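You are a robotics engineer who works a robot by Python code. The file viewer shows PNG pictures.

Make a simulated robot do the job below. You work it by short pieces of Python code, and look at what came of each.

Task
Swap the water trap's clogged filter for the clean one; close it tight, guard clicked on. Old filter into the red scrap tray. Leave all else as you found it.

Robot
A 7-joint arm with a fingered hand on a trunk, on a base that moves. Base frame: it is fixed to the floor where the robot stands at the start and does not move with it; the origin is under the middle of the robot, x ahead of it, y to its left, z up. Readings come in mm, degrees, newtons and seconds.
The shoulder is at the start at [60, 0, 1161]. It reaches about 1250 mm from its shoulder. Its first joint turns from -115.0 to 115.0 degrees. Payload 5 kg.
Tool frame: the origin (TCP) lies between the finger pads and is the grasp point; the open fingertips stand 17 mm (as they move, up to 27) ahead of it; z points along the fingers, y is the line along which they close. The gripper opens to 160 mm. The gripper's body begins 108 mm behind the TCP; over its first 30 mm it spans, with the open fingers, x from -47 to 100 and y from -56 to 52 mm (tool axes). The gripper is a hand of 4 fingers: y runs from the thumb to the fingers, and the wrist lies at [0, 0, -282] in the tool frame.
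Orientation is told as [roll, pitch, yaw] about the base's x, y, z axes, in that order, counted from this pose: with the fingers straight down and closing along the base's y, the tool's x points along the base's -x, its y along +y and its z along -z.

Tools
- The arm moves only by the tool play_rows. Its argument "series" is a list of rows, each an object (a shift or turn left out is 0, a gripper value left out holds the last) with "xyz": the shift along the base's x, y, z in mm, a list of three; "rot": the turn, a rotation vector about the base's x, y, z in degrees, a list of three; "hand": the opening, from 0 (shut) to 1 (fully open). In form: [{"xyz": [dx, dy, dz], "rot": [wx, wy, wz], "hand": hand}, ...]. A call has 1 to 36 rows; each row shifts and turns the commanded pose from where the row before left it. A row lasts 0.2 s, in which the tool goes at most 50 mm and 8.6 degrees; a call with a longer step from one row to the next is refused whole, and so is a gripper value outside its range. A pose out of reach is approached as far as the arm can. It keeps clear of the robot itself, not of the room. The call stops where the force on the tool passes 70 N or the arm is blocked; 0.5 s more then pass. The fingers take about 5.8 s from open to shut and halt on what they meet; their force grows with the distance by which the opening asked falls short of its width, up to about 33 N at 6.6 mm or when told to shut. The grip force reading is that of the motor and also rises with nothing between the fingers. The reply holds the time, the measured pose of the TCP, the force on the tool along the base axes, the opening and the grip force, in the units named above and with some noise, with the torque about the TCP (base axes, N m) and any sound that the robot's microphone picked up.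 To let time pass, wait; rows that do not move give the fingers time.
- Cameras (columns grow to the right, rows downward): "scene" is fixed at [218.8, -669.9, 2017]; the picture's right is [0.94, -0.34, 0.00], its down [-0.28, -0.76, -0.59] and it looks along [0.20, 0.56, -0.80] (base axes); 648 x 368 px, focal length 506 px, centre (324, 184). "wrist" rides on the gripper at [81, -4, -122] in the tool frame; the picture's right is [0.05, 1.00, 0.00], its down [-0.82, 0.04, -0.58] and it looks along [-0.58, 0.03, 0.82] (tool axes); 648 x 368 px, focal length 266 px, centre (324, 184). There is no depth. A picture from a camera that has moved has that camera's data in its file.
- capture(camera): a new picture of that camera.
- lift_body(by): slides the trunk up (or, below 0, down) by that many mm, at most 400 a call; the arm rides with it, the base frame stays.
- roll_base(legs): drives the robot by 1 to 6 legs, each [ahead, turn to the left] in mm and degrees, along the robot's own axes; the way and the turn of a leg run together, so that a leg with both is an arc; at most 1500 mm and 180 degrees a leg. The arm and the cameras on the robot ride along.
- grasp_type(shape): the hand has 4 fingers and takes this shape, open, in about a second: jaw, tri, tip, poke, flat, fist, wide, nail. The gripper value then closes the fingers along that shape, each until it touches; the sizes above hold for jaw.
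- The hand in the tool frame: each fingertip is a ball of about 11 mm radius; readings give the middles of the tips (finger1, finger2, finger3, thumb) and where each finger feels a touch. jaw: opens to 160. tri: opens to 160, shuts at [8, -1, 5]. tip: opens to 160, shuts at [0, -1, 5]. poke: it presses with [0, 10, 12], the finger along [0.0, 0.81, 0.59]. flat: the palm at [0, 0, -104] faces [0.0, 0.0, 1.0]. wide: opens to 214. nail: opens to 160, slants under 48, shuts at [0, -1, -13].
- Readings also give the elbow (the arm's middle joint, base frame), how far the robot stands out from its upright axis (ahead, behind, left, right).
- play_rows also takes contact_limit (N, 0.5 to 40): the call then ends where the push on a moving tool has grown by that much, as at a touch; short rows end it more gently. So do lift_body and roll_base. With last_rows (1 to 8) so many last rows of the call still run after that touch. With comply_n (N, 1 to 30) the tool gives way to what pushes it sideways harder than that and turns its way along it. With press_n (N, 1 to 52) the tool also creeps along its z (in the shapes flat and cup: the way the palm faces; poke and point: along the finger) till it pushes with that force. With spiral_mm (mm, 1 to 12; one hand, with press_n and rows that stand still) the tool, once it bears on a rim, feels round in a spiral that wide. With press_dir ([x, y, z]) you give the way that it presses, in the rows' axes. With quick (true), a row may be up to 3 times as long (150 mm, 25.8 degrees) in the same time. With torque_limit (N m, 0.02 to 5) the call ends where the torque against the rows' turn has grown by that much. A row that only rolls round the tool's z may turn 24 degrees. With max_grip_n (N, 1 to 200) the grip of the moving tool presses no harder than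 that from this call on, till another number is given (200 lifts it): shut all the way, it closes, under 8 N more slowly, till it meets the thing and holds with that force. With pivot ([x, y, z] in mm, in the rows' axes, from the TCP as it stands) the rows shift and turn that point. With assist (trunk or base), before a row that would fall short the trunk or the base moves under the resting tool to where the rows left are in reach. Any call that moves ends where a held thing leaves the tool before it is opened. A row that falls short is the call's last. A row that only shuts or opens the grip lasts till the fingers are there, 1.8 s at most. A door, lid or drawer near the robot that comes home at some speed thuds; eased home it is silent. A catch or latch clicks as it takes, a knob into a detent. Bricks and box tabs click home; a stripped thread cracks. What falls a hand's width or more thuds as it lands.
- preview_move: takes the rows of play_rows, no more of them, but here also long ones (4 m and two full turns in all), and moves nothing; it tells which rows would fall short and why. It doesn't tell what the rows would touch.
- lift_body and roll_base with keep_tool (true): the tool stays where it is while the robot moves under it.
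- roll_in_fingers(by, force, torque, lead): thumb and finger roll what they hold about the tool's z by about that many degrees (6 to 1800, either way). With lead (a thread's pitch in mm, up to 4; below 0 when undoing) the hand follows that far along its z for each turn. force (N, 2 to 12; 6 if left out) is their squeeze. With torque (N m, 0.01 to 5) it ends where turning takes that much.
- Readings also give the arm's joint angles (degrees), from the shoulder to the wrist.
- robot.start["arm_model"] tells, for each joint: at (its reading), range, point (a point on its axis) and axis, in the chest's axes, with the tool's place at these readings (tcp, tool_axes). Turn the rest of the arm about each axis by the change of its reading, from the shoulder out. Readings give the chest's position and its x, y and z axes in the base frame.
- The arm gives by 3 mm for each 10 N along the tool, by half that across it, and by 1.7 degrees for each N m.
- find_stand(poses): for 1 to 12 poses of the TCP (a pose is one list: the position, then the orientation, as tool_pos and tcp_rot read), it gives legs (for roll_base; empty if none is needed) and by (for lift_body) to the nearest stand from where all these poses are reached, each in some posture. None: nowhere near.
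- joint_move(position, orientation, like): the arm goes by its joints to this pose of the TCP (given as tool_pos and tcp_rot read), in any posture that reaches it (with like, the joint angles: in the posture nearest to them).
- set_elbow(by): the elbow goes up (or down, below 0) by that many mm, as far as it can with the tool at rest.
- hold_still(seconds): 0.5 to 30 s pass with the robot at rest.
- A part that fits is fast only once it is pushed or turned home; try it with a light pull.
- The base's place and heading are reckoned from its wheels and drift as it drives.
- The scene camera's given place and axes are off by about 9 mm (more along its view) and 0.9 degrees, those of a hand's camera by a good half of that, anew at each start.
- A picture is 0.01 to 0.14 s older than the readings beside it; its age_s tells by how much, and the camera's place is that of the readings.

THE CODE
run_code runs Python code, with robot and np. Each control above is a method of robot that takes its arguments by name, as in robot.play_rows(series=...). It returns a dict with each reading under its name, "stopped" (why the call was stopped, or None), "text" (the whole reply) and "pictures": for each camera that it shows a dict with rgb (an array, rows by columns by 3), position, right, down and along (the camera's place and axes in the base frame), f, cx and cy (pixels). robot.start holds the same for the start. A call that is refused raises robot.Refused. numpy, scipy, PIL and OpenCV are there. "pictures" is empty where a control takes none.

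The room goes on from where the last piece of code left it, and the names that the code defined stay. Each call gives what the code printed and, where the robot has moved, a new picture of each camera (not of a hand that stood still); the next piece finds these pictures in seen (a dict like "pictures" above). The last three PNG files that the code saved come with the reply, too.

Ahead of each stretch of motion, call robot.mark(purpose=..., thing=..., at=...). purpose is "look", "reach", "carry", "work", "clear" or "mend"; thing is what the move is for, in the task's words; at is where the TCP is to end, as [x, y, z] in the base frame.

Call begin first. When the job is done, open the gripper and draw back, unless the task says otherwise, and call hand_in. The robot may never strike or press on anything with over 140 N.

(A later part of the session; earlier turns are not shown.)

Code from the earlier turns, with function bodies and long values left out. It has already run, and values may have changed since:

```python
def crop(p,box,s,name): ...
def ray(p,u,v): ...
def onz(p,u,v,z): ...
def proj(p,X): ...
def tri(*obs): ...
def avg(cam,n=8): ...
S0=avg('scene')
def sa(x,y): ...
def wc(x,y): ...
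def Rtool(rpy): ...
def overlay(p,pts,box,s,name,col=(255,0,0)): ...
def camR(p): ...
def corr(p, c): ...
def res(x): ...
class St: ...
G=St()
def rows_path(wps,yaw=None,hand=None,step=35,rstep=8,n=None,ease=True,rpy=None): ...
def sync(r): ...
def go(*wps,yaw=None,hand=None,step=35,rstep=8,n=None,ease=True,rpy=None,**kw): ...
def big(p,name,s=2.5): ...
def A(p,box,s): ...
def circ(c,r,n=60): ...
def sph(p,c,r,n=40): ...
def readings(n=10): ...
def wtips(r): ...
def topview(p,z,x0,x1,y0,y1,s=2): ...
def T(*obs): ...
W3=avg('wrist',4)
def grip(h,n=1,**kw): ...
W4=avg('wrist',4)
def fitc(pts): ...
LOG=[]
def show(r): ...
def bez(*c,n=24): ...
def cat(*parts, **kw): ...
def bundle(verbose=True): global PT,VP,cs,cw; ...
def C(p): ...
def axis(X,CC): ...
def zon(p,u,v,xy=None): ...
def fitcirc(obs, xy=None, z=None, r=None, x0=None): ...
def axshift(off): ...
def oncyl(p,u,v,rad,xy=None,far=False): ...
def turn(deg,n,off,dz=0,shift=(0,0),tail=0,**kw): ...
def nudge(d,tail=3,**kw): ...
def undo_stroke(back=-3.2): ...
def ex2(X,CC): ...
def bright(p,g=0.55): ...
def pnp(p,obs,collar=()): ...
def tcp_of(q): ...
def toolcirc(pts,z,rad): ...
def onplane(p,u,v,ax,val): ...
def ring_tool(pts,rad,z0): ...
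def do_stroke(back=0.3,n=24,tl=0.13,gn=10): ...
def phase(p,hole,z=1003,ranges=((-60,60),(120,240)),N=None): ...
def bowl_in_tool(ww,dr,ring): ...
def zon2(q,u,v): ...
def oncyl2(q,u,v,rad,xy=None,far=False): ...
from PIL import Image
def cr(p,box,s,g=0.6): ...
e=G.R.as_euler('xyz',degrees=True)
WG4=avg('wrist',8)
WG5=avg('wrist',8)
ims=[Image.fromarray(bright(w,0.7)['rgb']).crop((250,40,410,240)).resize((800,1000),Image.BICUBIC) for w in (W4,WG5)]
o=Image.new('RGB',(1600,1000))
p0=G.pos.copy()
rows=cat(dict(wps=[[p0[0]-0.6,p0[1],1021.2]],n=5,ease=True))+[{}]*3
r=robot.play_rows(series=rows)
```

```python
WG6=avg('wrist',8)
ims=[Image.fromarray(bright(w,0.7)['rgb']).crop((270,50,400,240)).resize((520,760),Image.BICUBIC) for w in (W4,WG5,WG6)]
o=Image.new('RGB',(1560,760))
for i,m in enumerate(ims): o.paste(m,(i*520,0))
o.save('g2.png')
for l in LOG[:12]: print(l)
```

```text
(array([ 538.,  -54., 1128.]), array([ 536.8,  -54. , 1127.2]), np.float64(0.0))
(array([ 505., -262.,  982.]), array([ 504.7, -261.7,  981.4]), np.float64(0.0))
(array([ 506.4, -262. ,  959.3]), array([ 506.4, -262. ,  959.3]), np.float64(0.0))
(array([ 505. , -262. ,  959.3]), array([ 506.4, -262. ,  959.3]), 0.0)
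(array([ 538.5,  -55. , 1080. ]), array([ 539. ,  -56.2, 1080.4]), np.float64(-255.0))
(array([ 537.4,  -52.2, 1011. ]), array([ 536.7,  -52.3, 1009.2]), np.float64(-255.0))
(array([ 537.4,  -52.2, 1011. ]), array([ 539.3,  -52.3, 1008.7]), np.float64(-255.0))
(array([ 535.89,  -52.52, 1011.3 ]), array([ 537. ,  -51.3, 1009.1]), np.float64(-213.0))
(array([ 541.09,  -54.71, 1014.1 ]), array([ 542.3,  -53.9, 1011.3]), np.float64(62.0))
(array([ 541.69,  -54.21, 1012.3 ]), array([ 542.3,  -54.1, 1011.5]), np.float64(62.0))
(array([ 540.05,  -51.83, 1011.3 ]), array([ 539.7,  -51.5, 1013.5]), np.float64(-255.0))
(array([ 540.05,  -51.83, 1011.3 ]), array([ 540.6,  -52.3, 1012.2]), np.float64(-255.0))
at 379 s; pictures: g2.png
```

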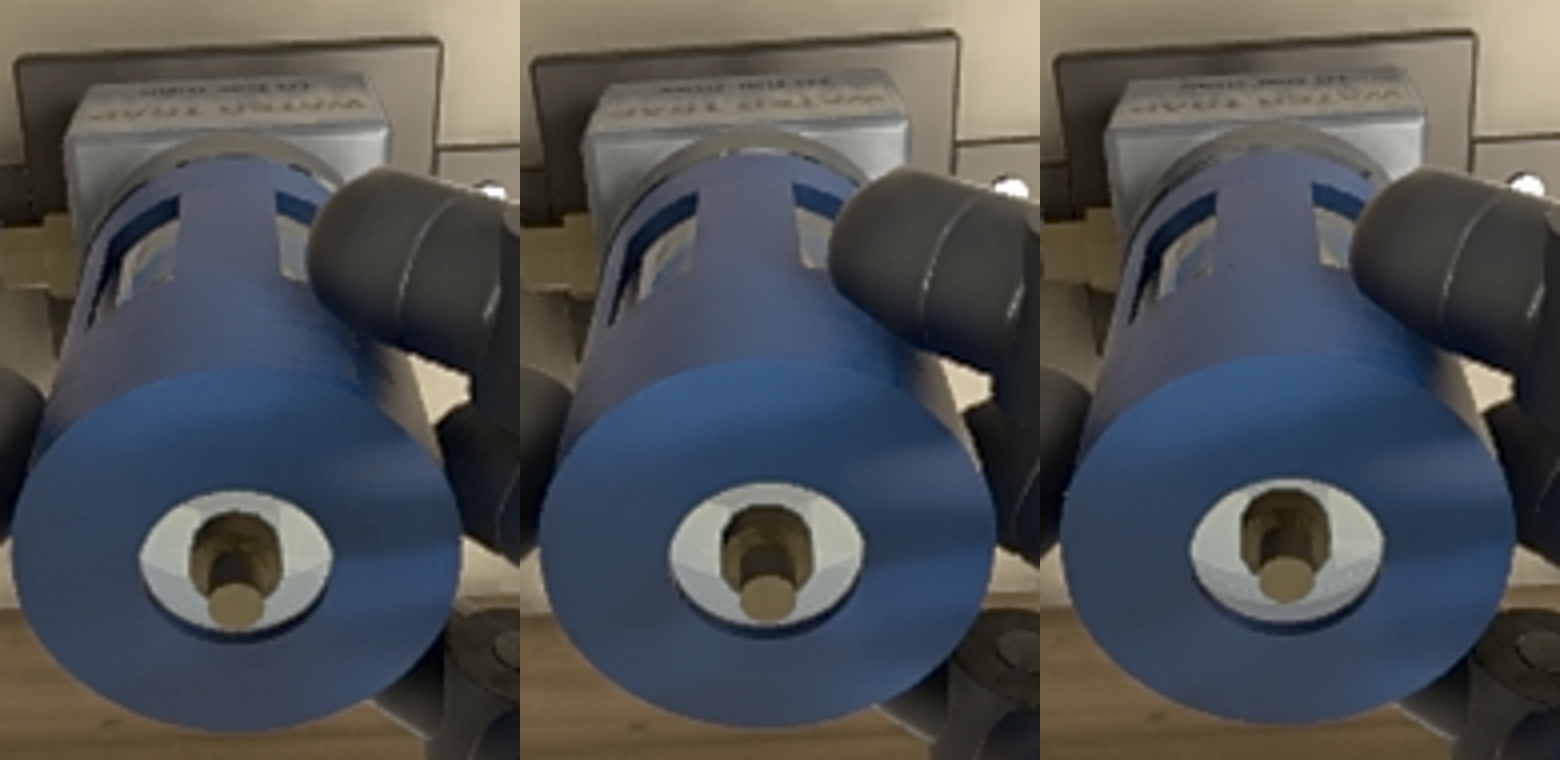

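```python
robot.mark(purpose='work',thing='guard',at=[538.2,-55.5,1019])
p0=G.pos.copy()
rows=cat(dict(wps=[[p0[0],p0[1],1036]],n=3,ease=True))+[{}]
r=robot.play_rows(series=rows);show(r)
rows=cat(dict(wps=[[p0[0]-0.3,p0[1],1024]],n=3,ease=False),dict(wps=[[p0[0]-0.3,p0[1],1008.5]],n=10,ease=False))+[{}]*3
r=robot.play_rows(series=rows,contact_limit=28)
if r['stopped']: sync(r)
show(r);print(G.pos)
WG7=avg('wrist',8)
ims=[Image.fromarray(bright(w,0.7)['rgb']).crop((270,50,400,240)).resize((520,760),Image.BICUBIC) for w in (W4,WG5,WG7)]
o=Image.new('RGB',(1560,760))
for i,m in enumerate(ims): o.paste(m,(i*520,0))
o.save('g2.png')
```

```text
{'stopped': None, 'clock': 380.1, 'tool_pos': [538.8, -55.2, 1037.3], 'tcp_rot': [0.6, 0.5, -0.5], 'contact_force': [-0.1, 0.9, -0.3], 'torque': [0.02, -0.05, -0.01], 'opening': 38.4, 'gripper_force': 23.2}
    fingertips: [[30.6, 17.1, 5.9], [-0.3, 35.4, 6.5], [-30.1, 18.7, 6.0], [-0.4, -37.0, 3.1]] | touch: [[23.6, 11.0, 5.5], [1.5, 27.3, 5.5], [-23.3, 16.1, 5.5], [-1.3, -26.4, 3.3]] | joint angles: [23.1, 12.9, 17.8, 126.6, -5.0, 41.8, -91.2] | joints allow a turn about the tool's z of: [280.0, -140.0]
{'stopped': None, 'clock': 383.5, 'tool_pos': [538.1, -56.9, 1019.5], 'tcp_rot': [0.6, 0.5, -0.8], 'contact_force': [-3.9, -2.1, 23.7], 'torque': [-0.01, 0.08, -0.03], 'opening': 38.8, 'gripper_force': 32.9}
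    mean force: [-3.09, -2.18, 24.62] | fingertips: [[29.2, 16.4, 6.1], [-0.3, 35.4, 6.5], [-30.0, 17.9, 4.3], [0.4, -35.8, 3.4]] | touch: [[24.1, 12.4, 6.0], [1.2, 27.0, 6.1], [-23.4, 14.7, 5.2], [-1.2, -27.3, 2.8]] | joint angles: [22.5, 14.7, 17.4, 127.3, -6.0, 39.2, -90.2] | joints allow a turn about the tool's z of: [330.0, -140.0] | heard: snap
[ 538.4  -55.3 1008.5]
at 384 s; pictures: scene, wrist, g2.png
```

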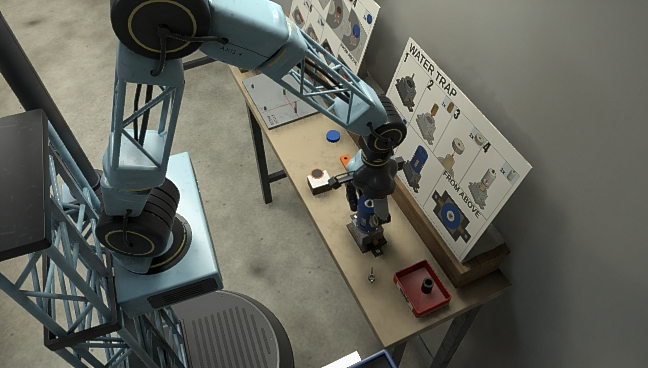

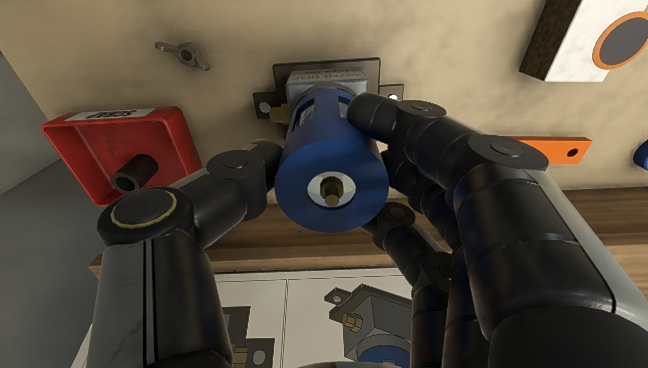

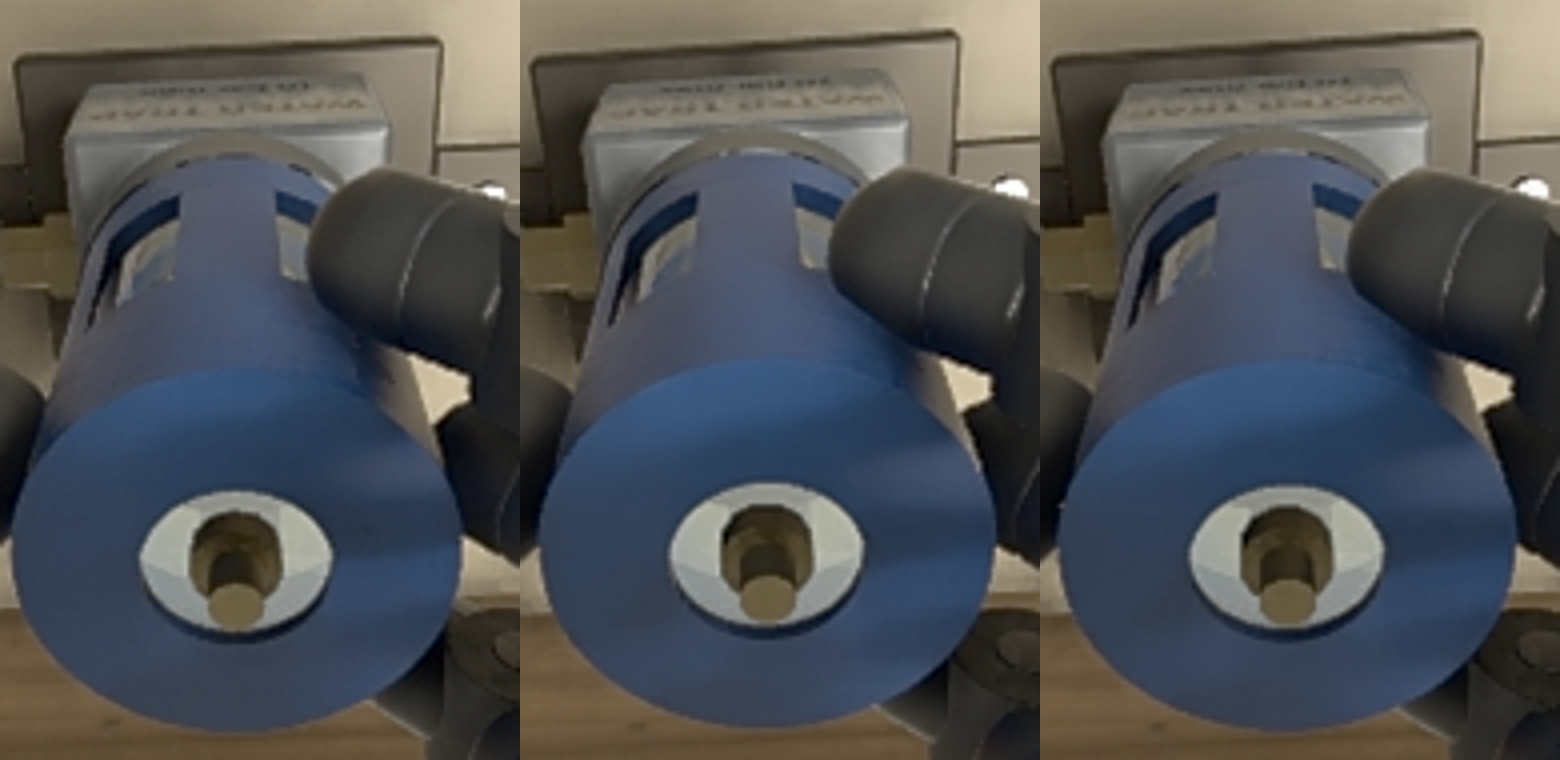

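```python
p0=G.pos.copy()
rows=cat(dict(wps=[[p0[0],p0[1]-0.2,1017.0]],n=6,ease=True))+[{}]*3
r=robot.play_rows(series=rows);show(r)
```

```text
{'stopped': None, 'clock': 385.4, 'tool_pos': [537.4, -56.4, 1018.5], 'tcp_rot': [0.7, 0.4, -0.7], 'contact_force': [1.8, -0.7, 2.9], 'torque': [0.05, -0.01, -0.07], 'opening': 38.8, 'gripper_force': 32.5}
    mean force: [1.55, -1.29, 2.66] | fingertips: [[29.2, 16.4, 6.1], [-0.3, 35.4, 6.5], [-29.7, 18.8, 4.7], [0.4, -35.8, 3.4]] | touch: [[23.3, 12.2, 6.0], [0.9, 27.5, 6.3], [-22.9, 16.2, 5.3], [-1.4, -27.2, 2.7]] | joint angles: [22.7, 14.5, 17.5, 127.4, -5.8, 39.4, -90.5] | joints allow a turn about the tool's z of: [330.0, -140.0]
at 385 s; pictures: scene, wrist
```

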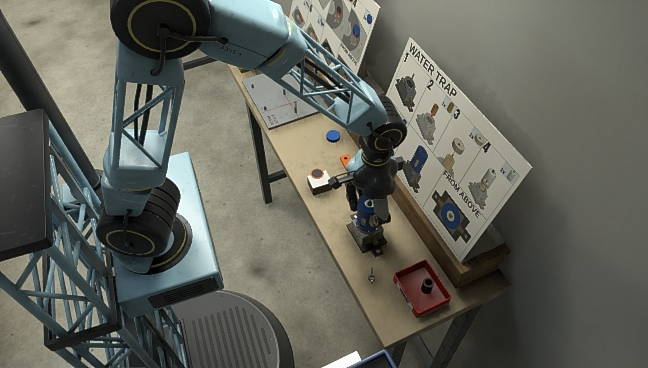

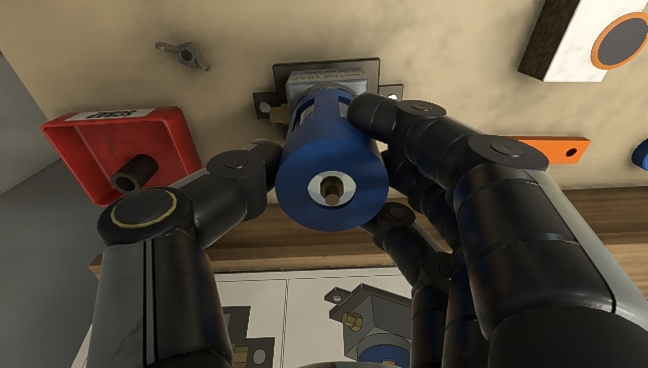

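```python
p0=G.pos.copy()
rows=cat(dict(wps=[[p0[0]+0.6,p0[1]-0.3,1019.1]],n=4,ease=True))+[{}]*4
r=robot.play_rows(series=rows);show(r)
```

```text
{'stopped': None, 'clock': 387.1, 'tool_pos': [537.5, -56.3, 1018.7], 'tcp_rot': [0.7, 0.7, -0.7], 'contact_force': [-0.6, -3.1, -2.6], 'torque': [0.05, 0.0, -0.08], 'opening': 38.8, 'gripper_force': 33.3}
    mean force: [-1.01, -2.72, -1.96] | fingertips: [[29.2, 16.4, 6.1], [-0.3, 35.4, 6.5], [-29.7, 18.8, 4.7], [0.4, -35.8, 3.4]] | touch: [[23.2, 11.7, 5.6], [1.4, 26.3, 5.7], [-23.2, 17.0, 5.4], [-1.7, -27.1, 3.5]] | joint angles: [22.7, 14.6, 17.5, 127.3, -5.8, 39.5, -90.5] | joints allow a turn about the tool's z of: [330.0, -140.0]
at 387 s; pictures: scene, wrist
```

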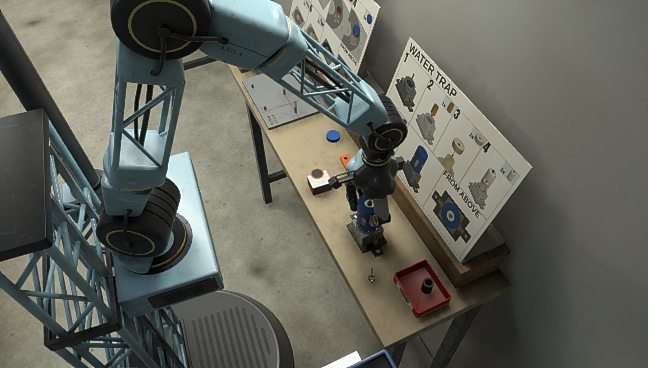

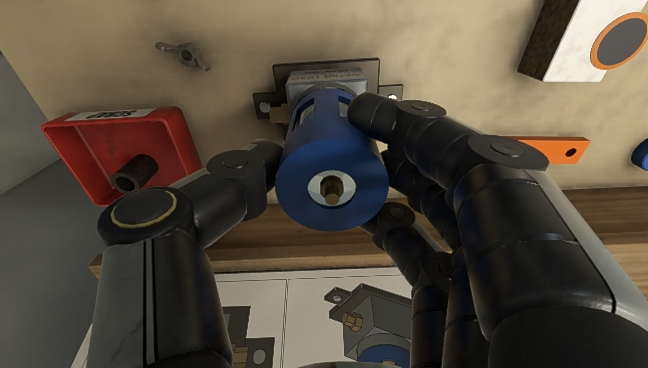

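```python
robot.mark(purpose='clear',thing='guard',at=[490,-55,1150])
r=robot.play_rows(series=[{'xyz':[0,-0.4,-1.8]},{'hand':0.52}]);G.pos=G.pos+[0,-0.4,-1.8];G.hand=0.52;show(r)
WG8=avg('wrist',8)
ims=[Image.fromarray(bright(w,0.7)['rgb']).crop((270,50,400,240)).resize((650,950),Image.BICUBIC) for w in (W3,WG8)]
o=Image.new('RGB',(1300,950))
for i,m in enumerate(ims): o.paste(m,(i*650,0))
o.save('g2.png')
if 'heard' not in r['text'] and r['opening']>68:
    p0=G.pos.copy()
    rows=cat(dict(wps=[p0+[0,0,50]],n=3,ease=False),dict(bez=[p0+[0,0,110],[490,-55,1150]],n=5))
    r=robot.play_rows(series=rows);show(r)
```

```text
{'stopped': None, 'clock': 389.2, 'tool_pos': [539.4, -57.0, 1017.8], 'tcp_rot': [0.6, 0.6, -0.6], 'contact_force': [0.3, 0.3, 0.2], 'torque': [0.01, -0.01, 0.0], 'opening': 86.3, 'gripper_force': 0.1}
    fingertips: [[30.1, 52.0, 6.5], [0.0, 53.4, 6.6], [-29.5, 52.5, 6.6], [-0.1, -56.8, 4.1]] | joint angles: [22.6, 14.7, 17.5, 127.4, -5.9, 39.3, -90.5] | joints allow a turn about the tool's z of: [330.0, -140.0]
{'stopped': None, 'clock': 391.3, 'tool_pos': [489.1, -55.5, 1149.4], 'tcp_rot': [0.6, 0.4, -0.6], 'contact_force': [0.4, -0.6, -0.7], 'torque': [0.01, 0.03, 0.02], 'opening': 84.0, 'gripper_force': 0.0}
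    fingertips: [[30.1, 52.0, 6.5], [0.0, 53.4, 6.6], [-29.5, 52.5, 6.6], [0.6, -55.4, 4.2]] | joint angles: [25.4, -1.4, 17.3, 126.2, 1.2, 55.5, -98.1] | joints allow a turn about the tool's z of: [270.0, -70.0]
at 391 s; pictures: scene, wrist, g2.png
```

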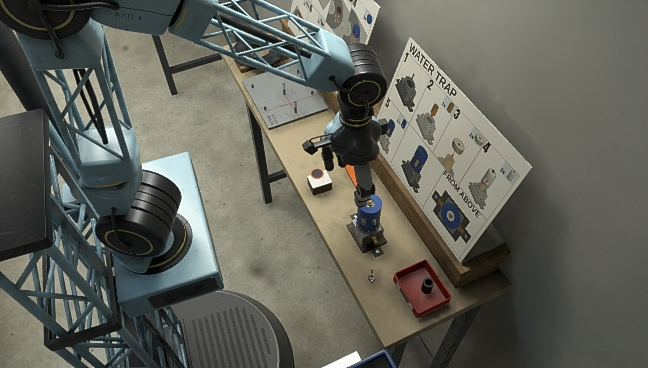

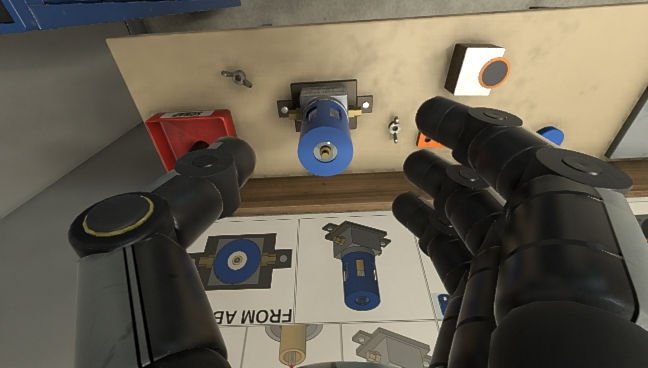

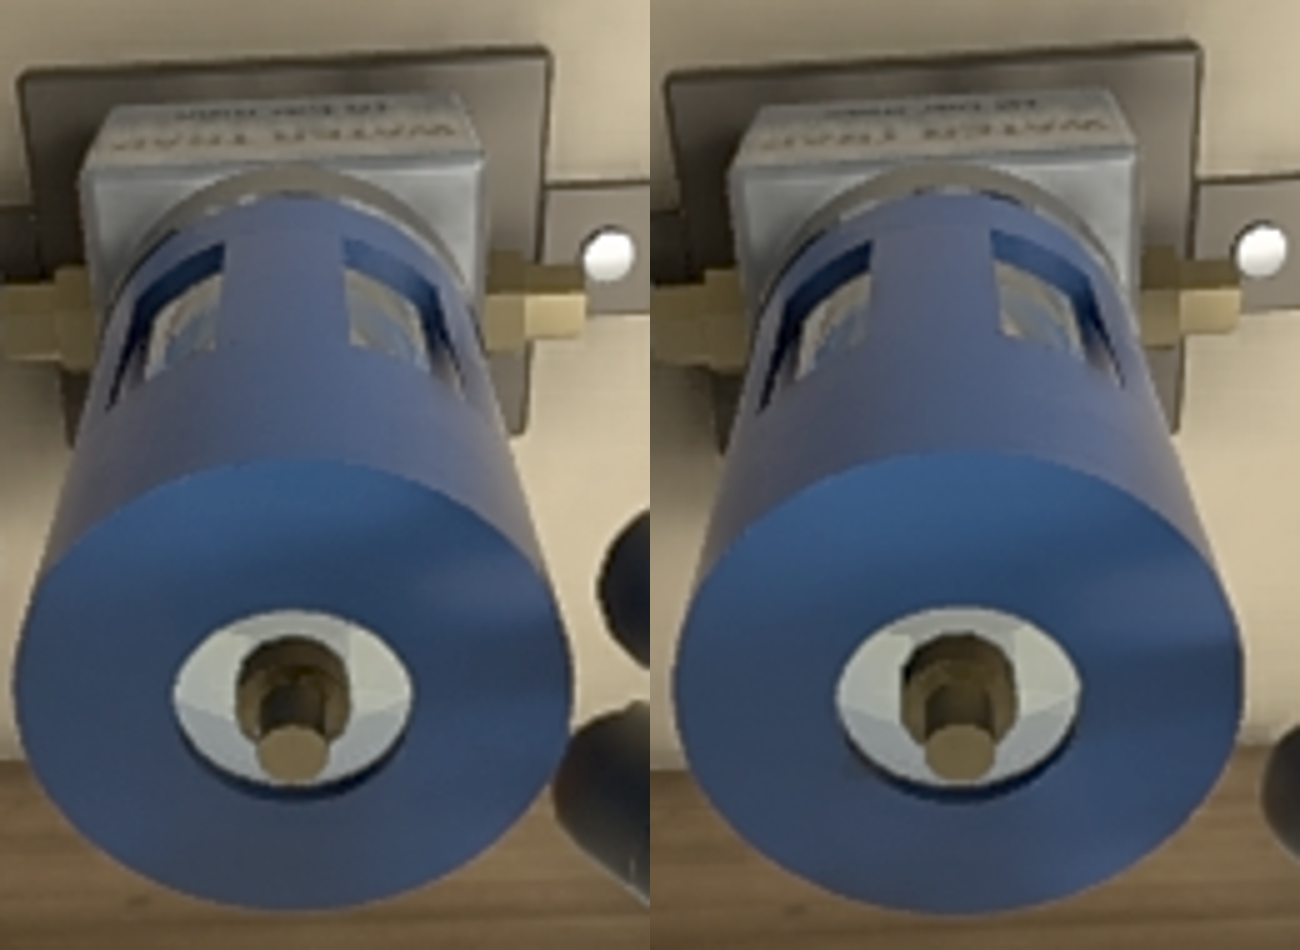

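```python
SE=avg('scene',8)
ims=[Image.fromarray(bright(w,0.8)['rgb']).crop((210,0,550,368)).resize((816,883),Image.BICUBIC) for w in (S0,SE)]
o=Image.new('RGB',(1632,883))
for i,m in enumerate(ims): o.paste(m,(i*816,0))
o.save('g2.png')
```

```text
at 391 s; pictures: g2.png
```

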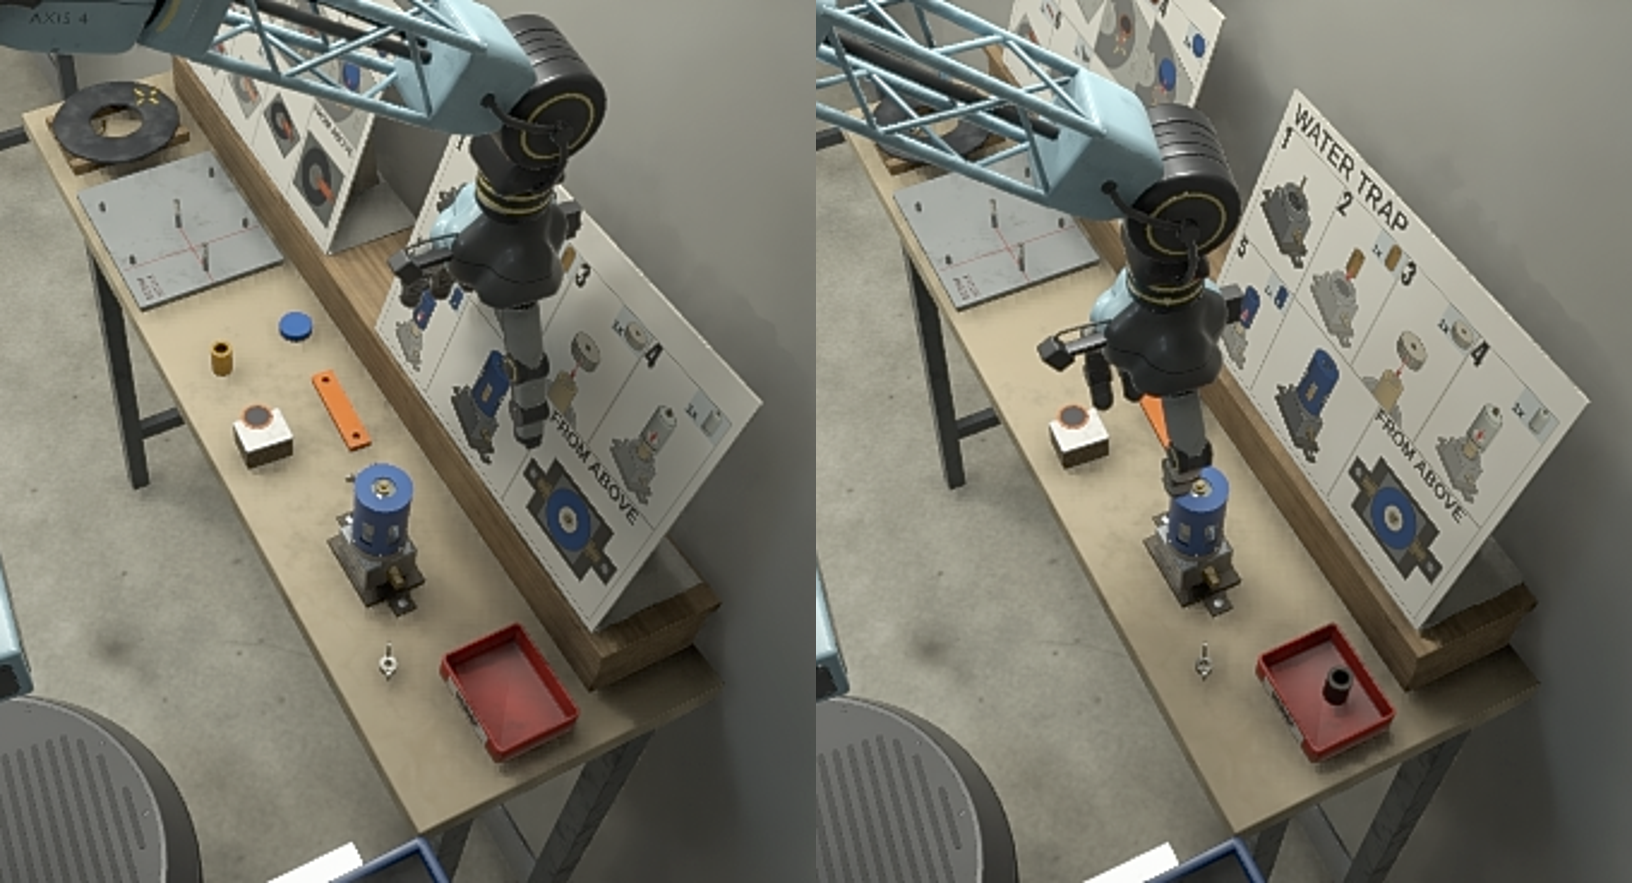

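Request:
hand_in()

```text
Handed in.
```

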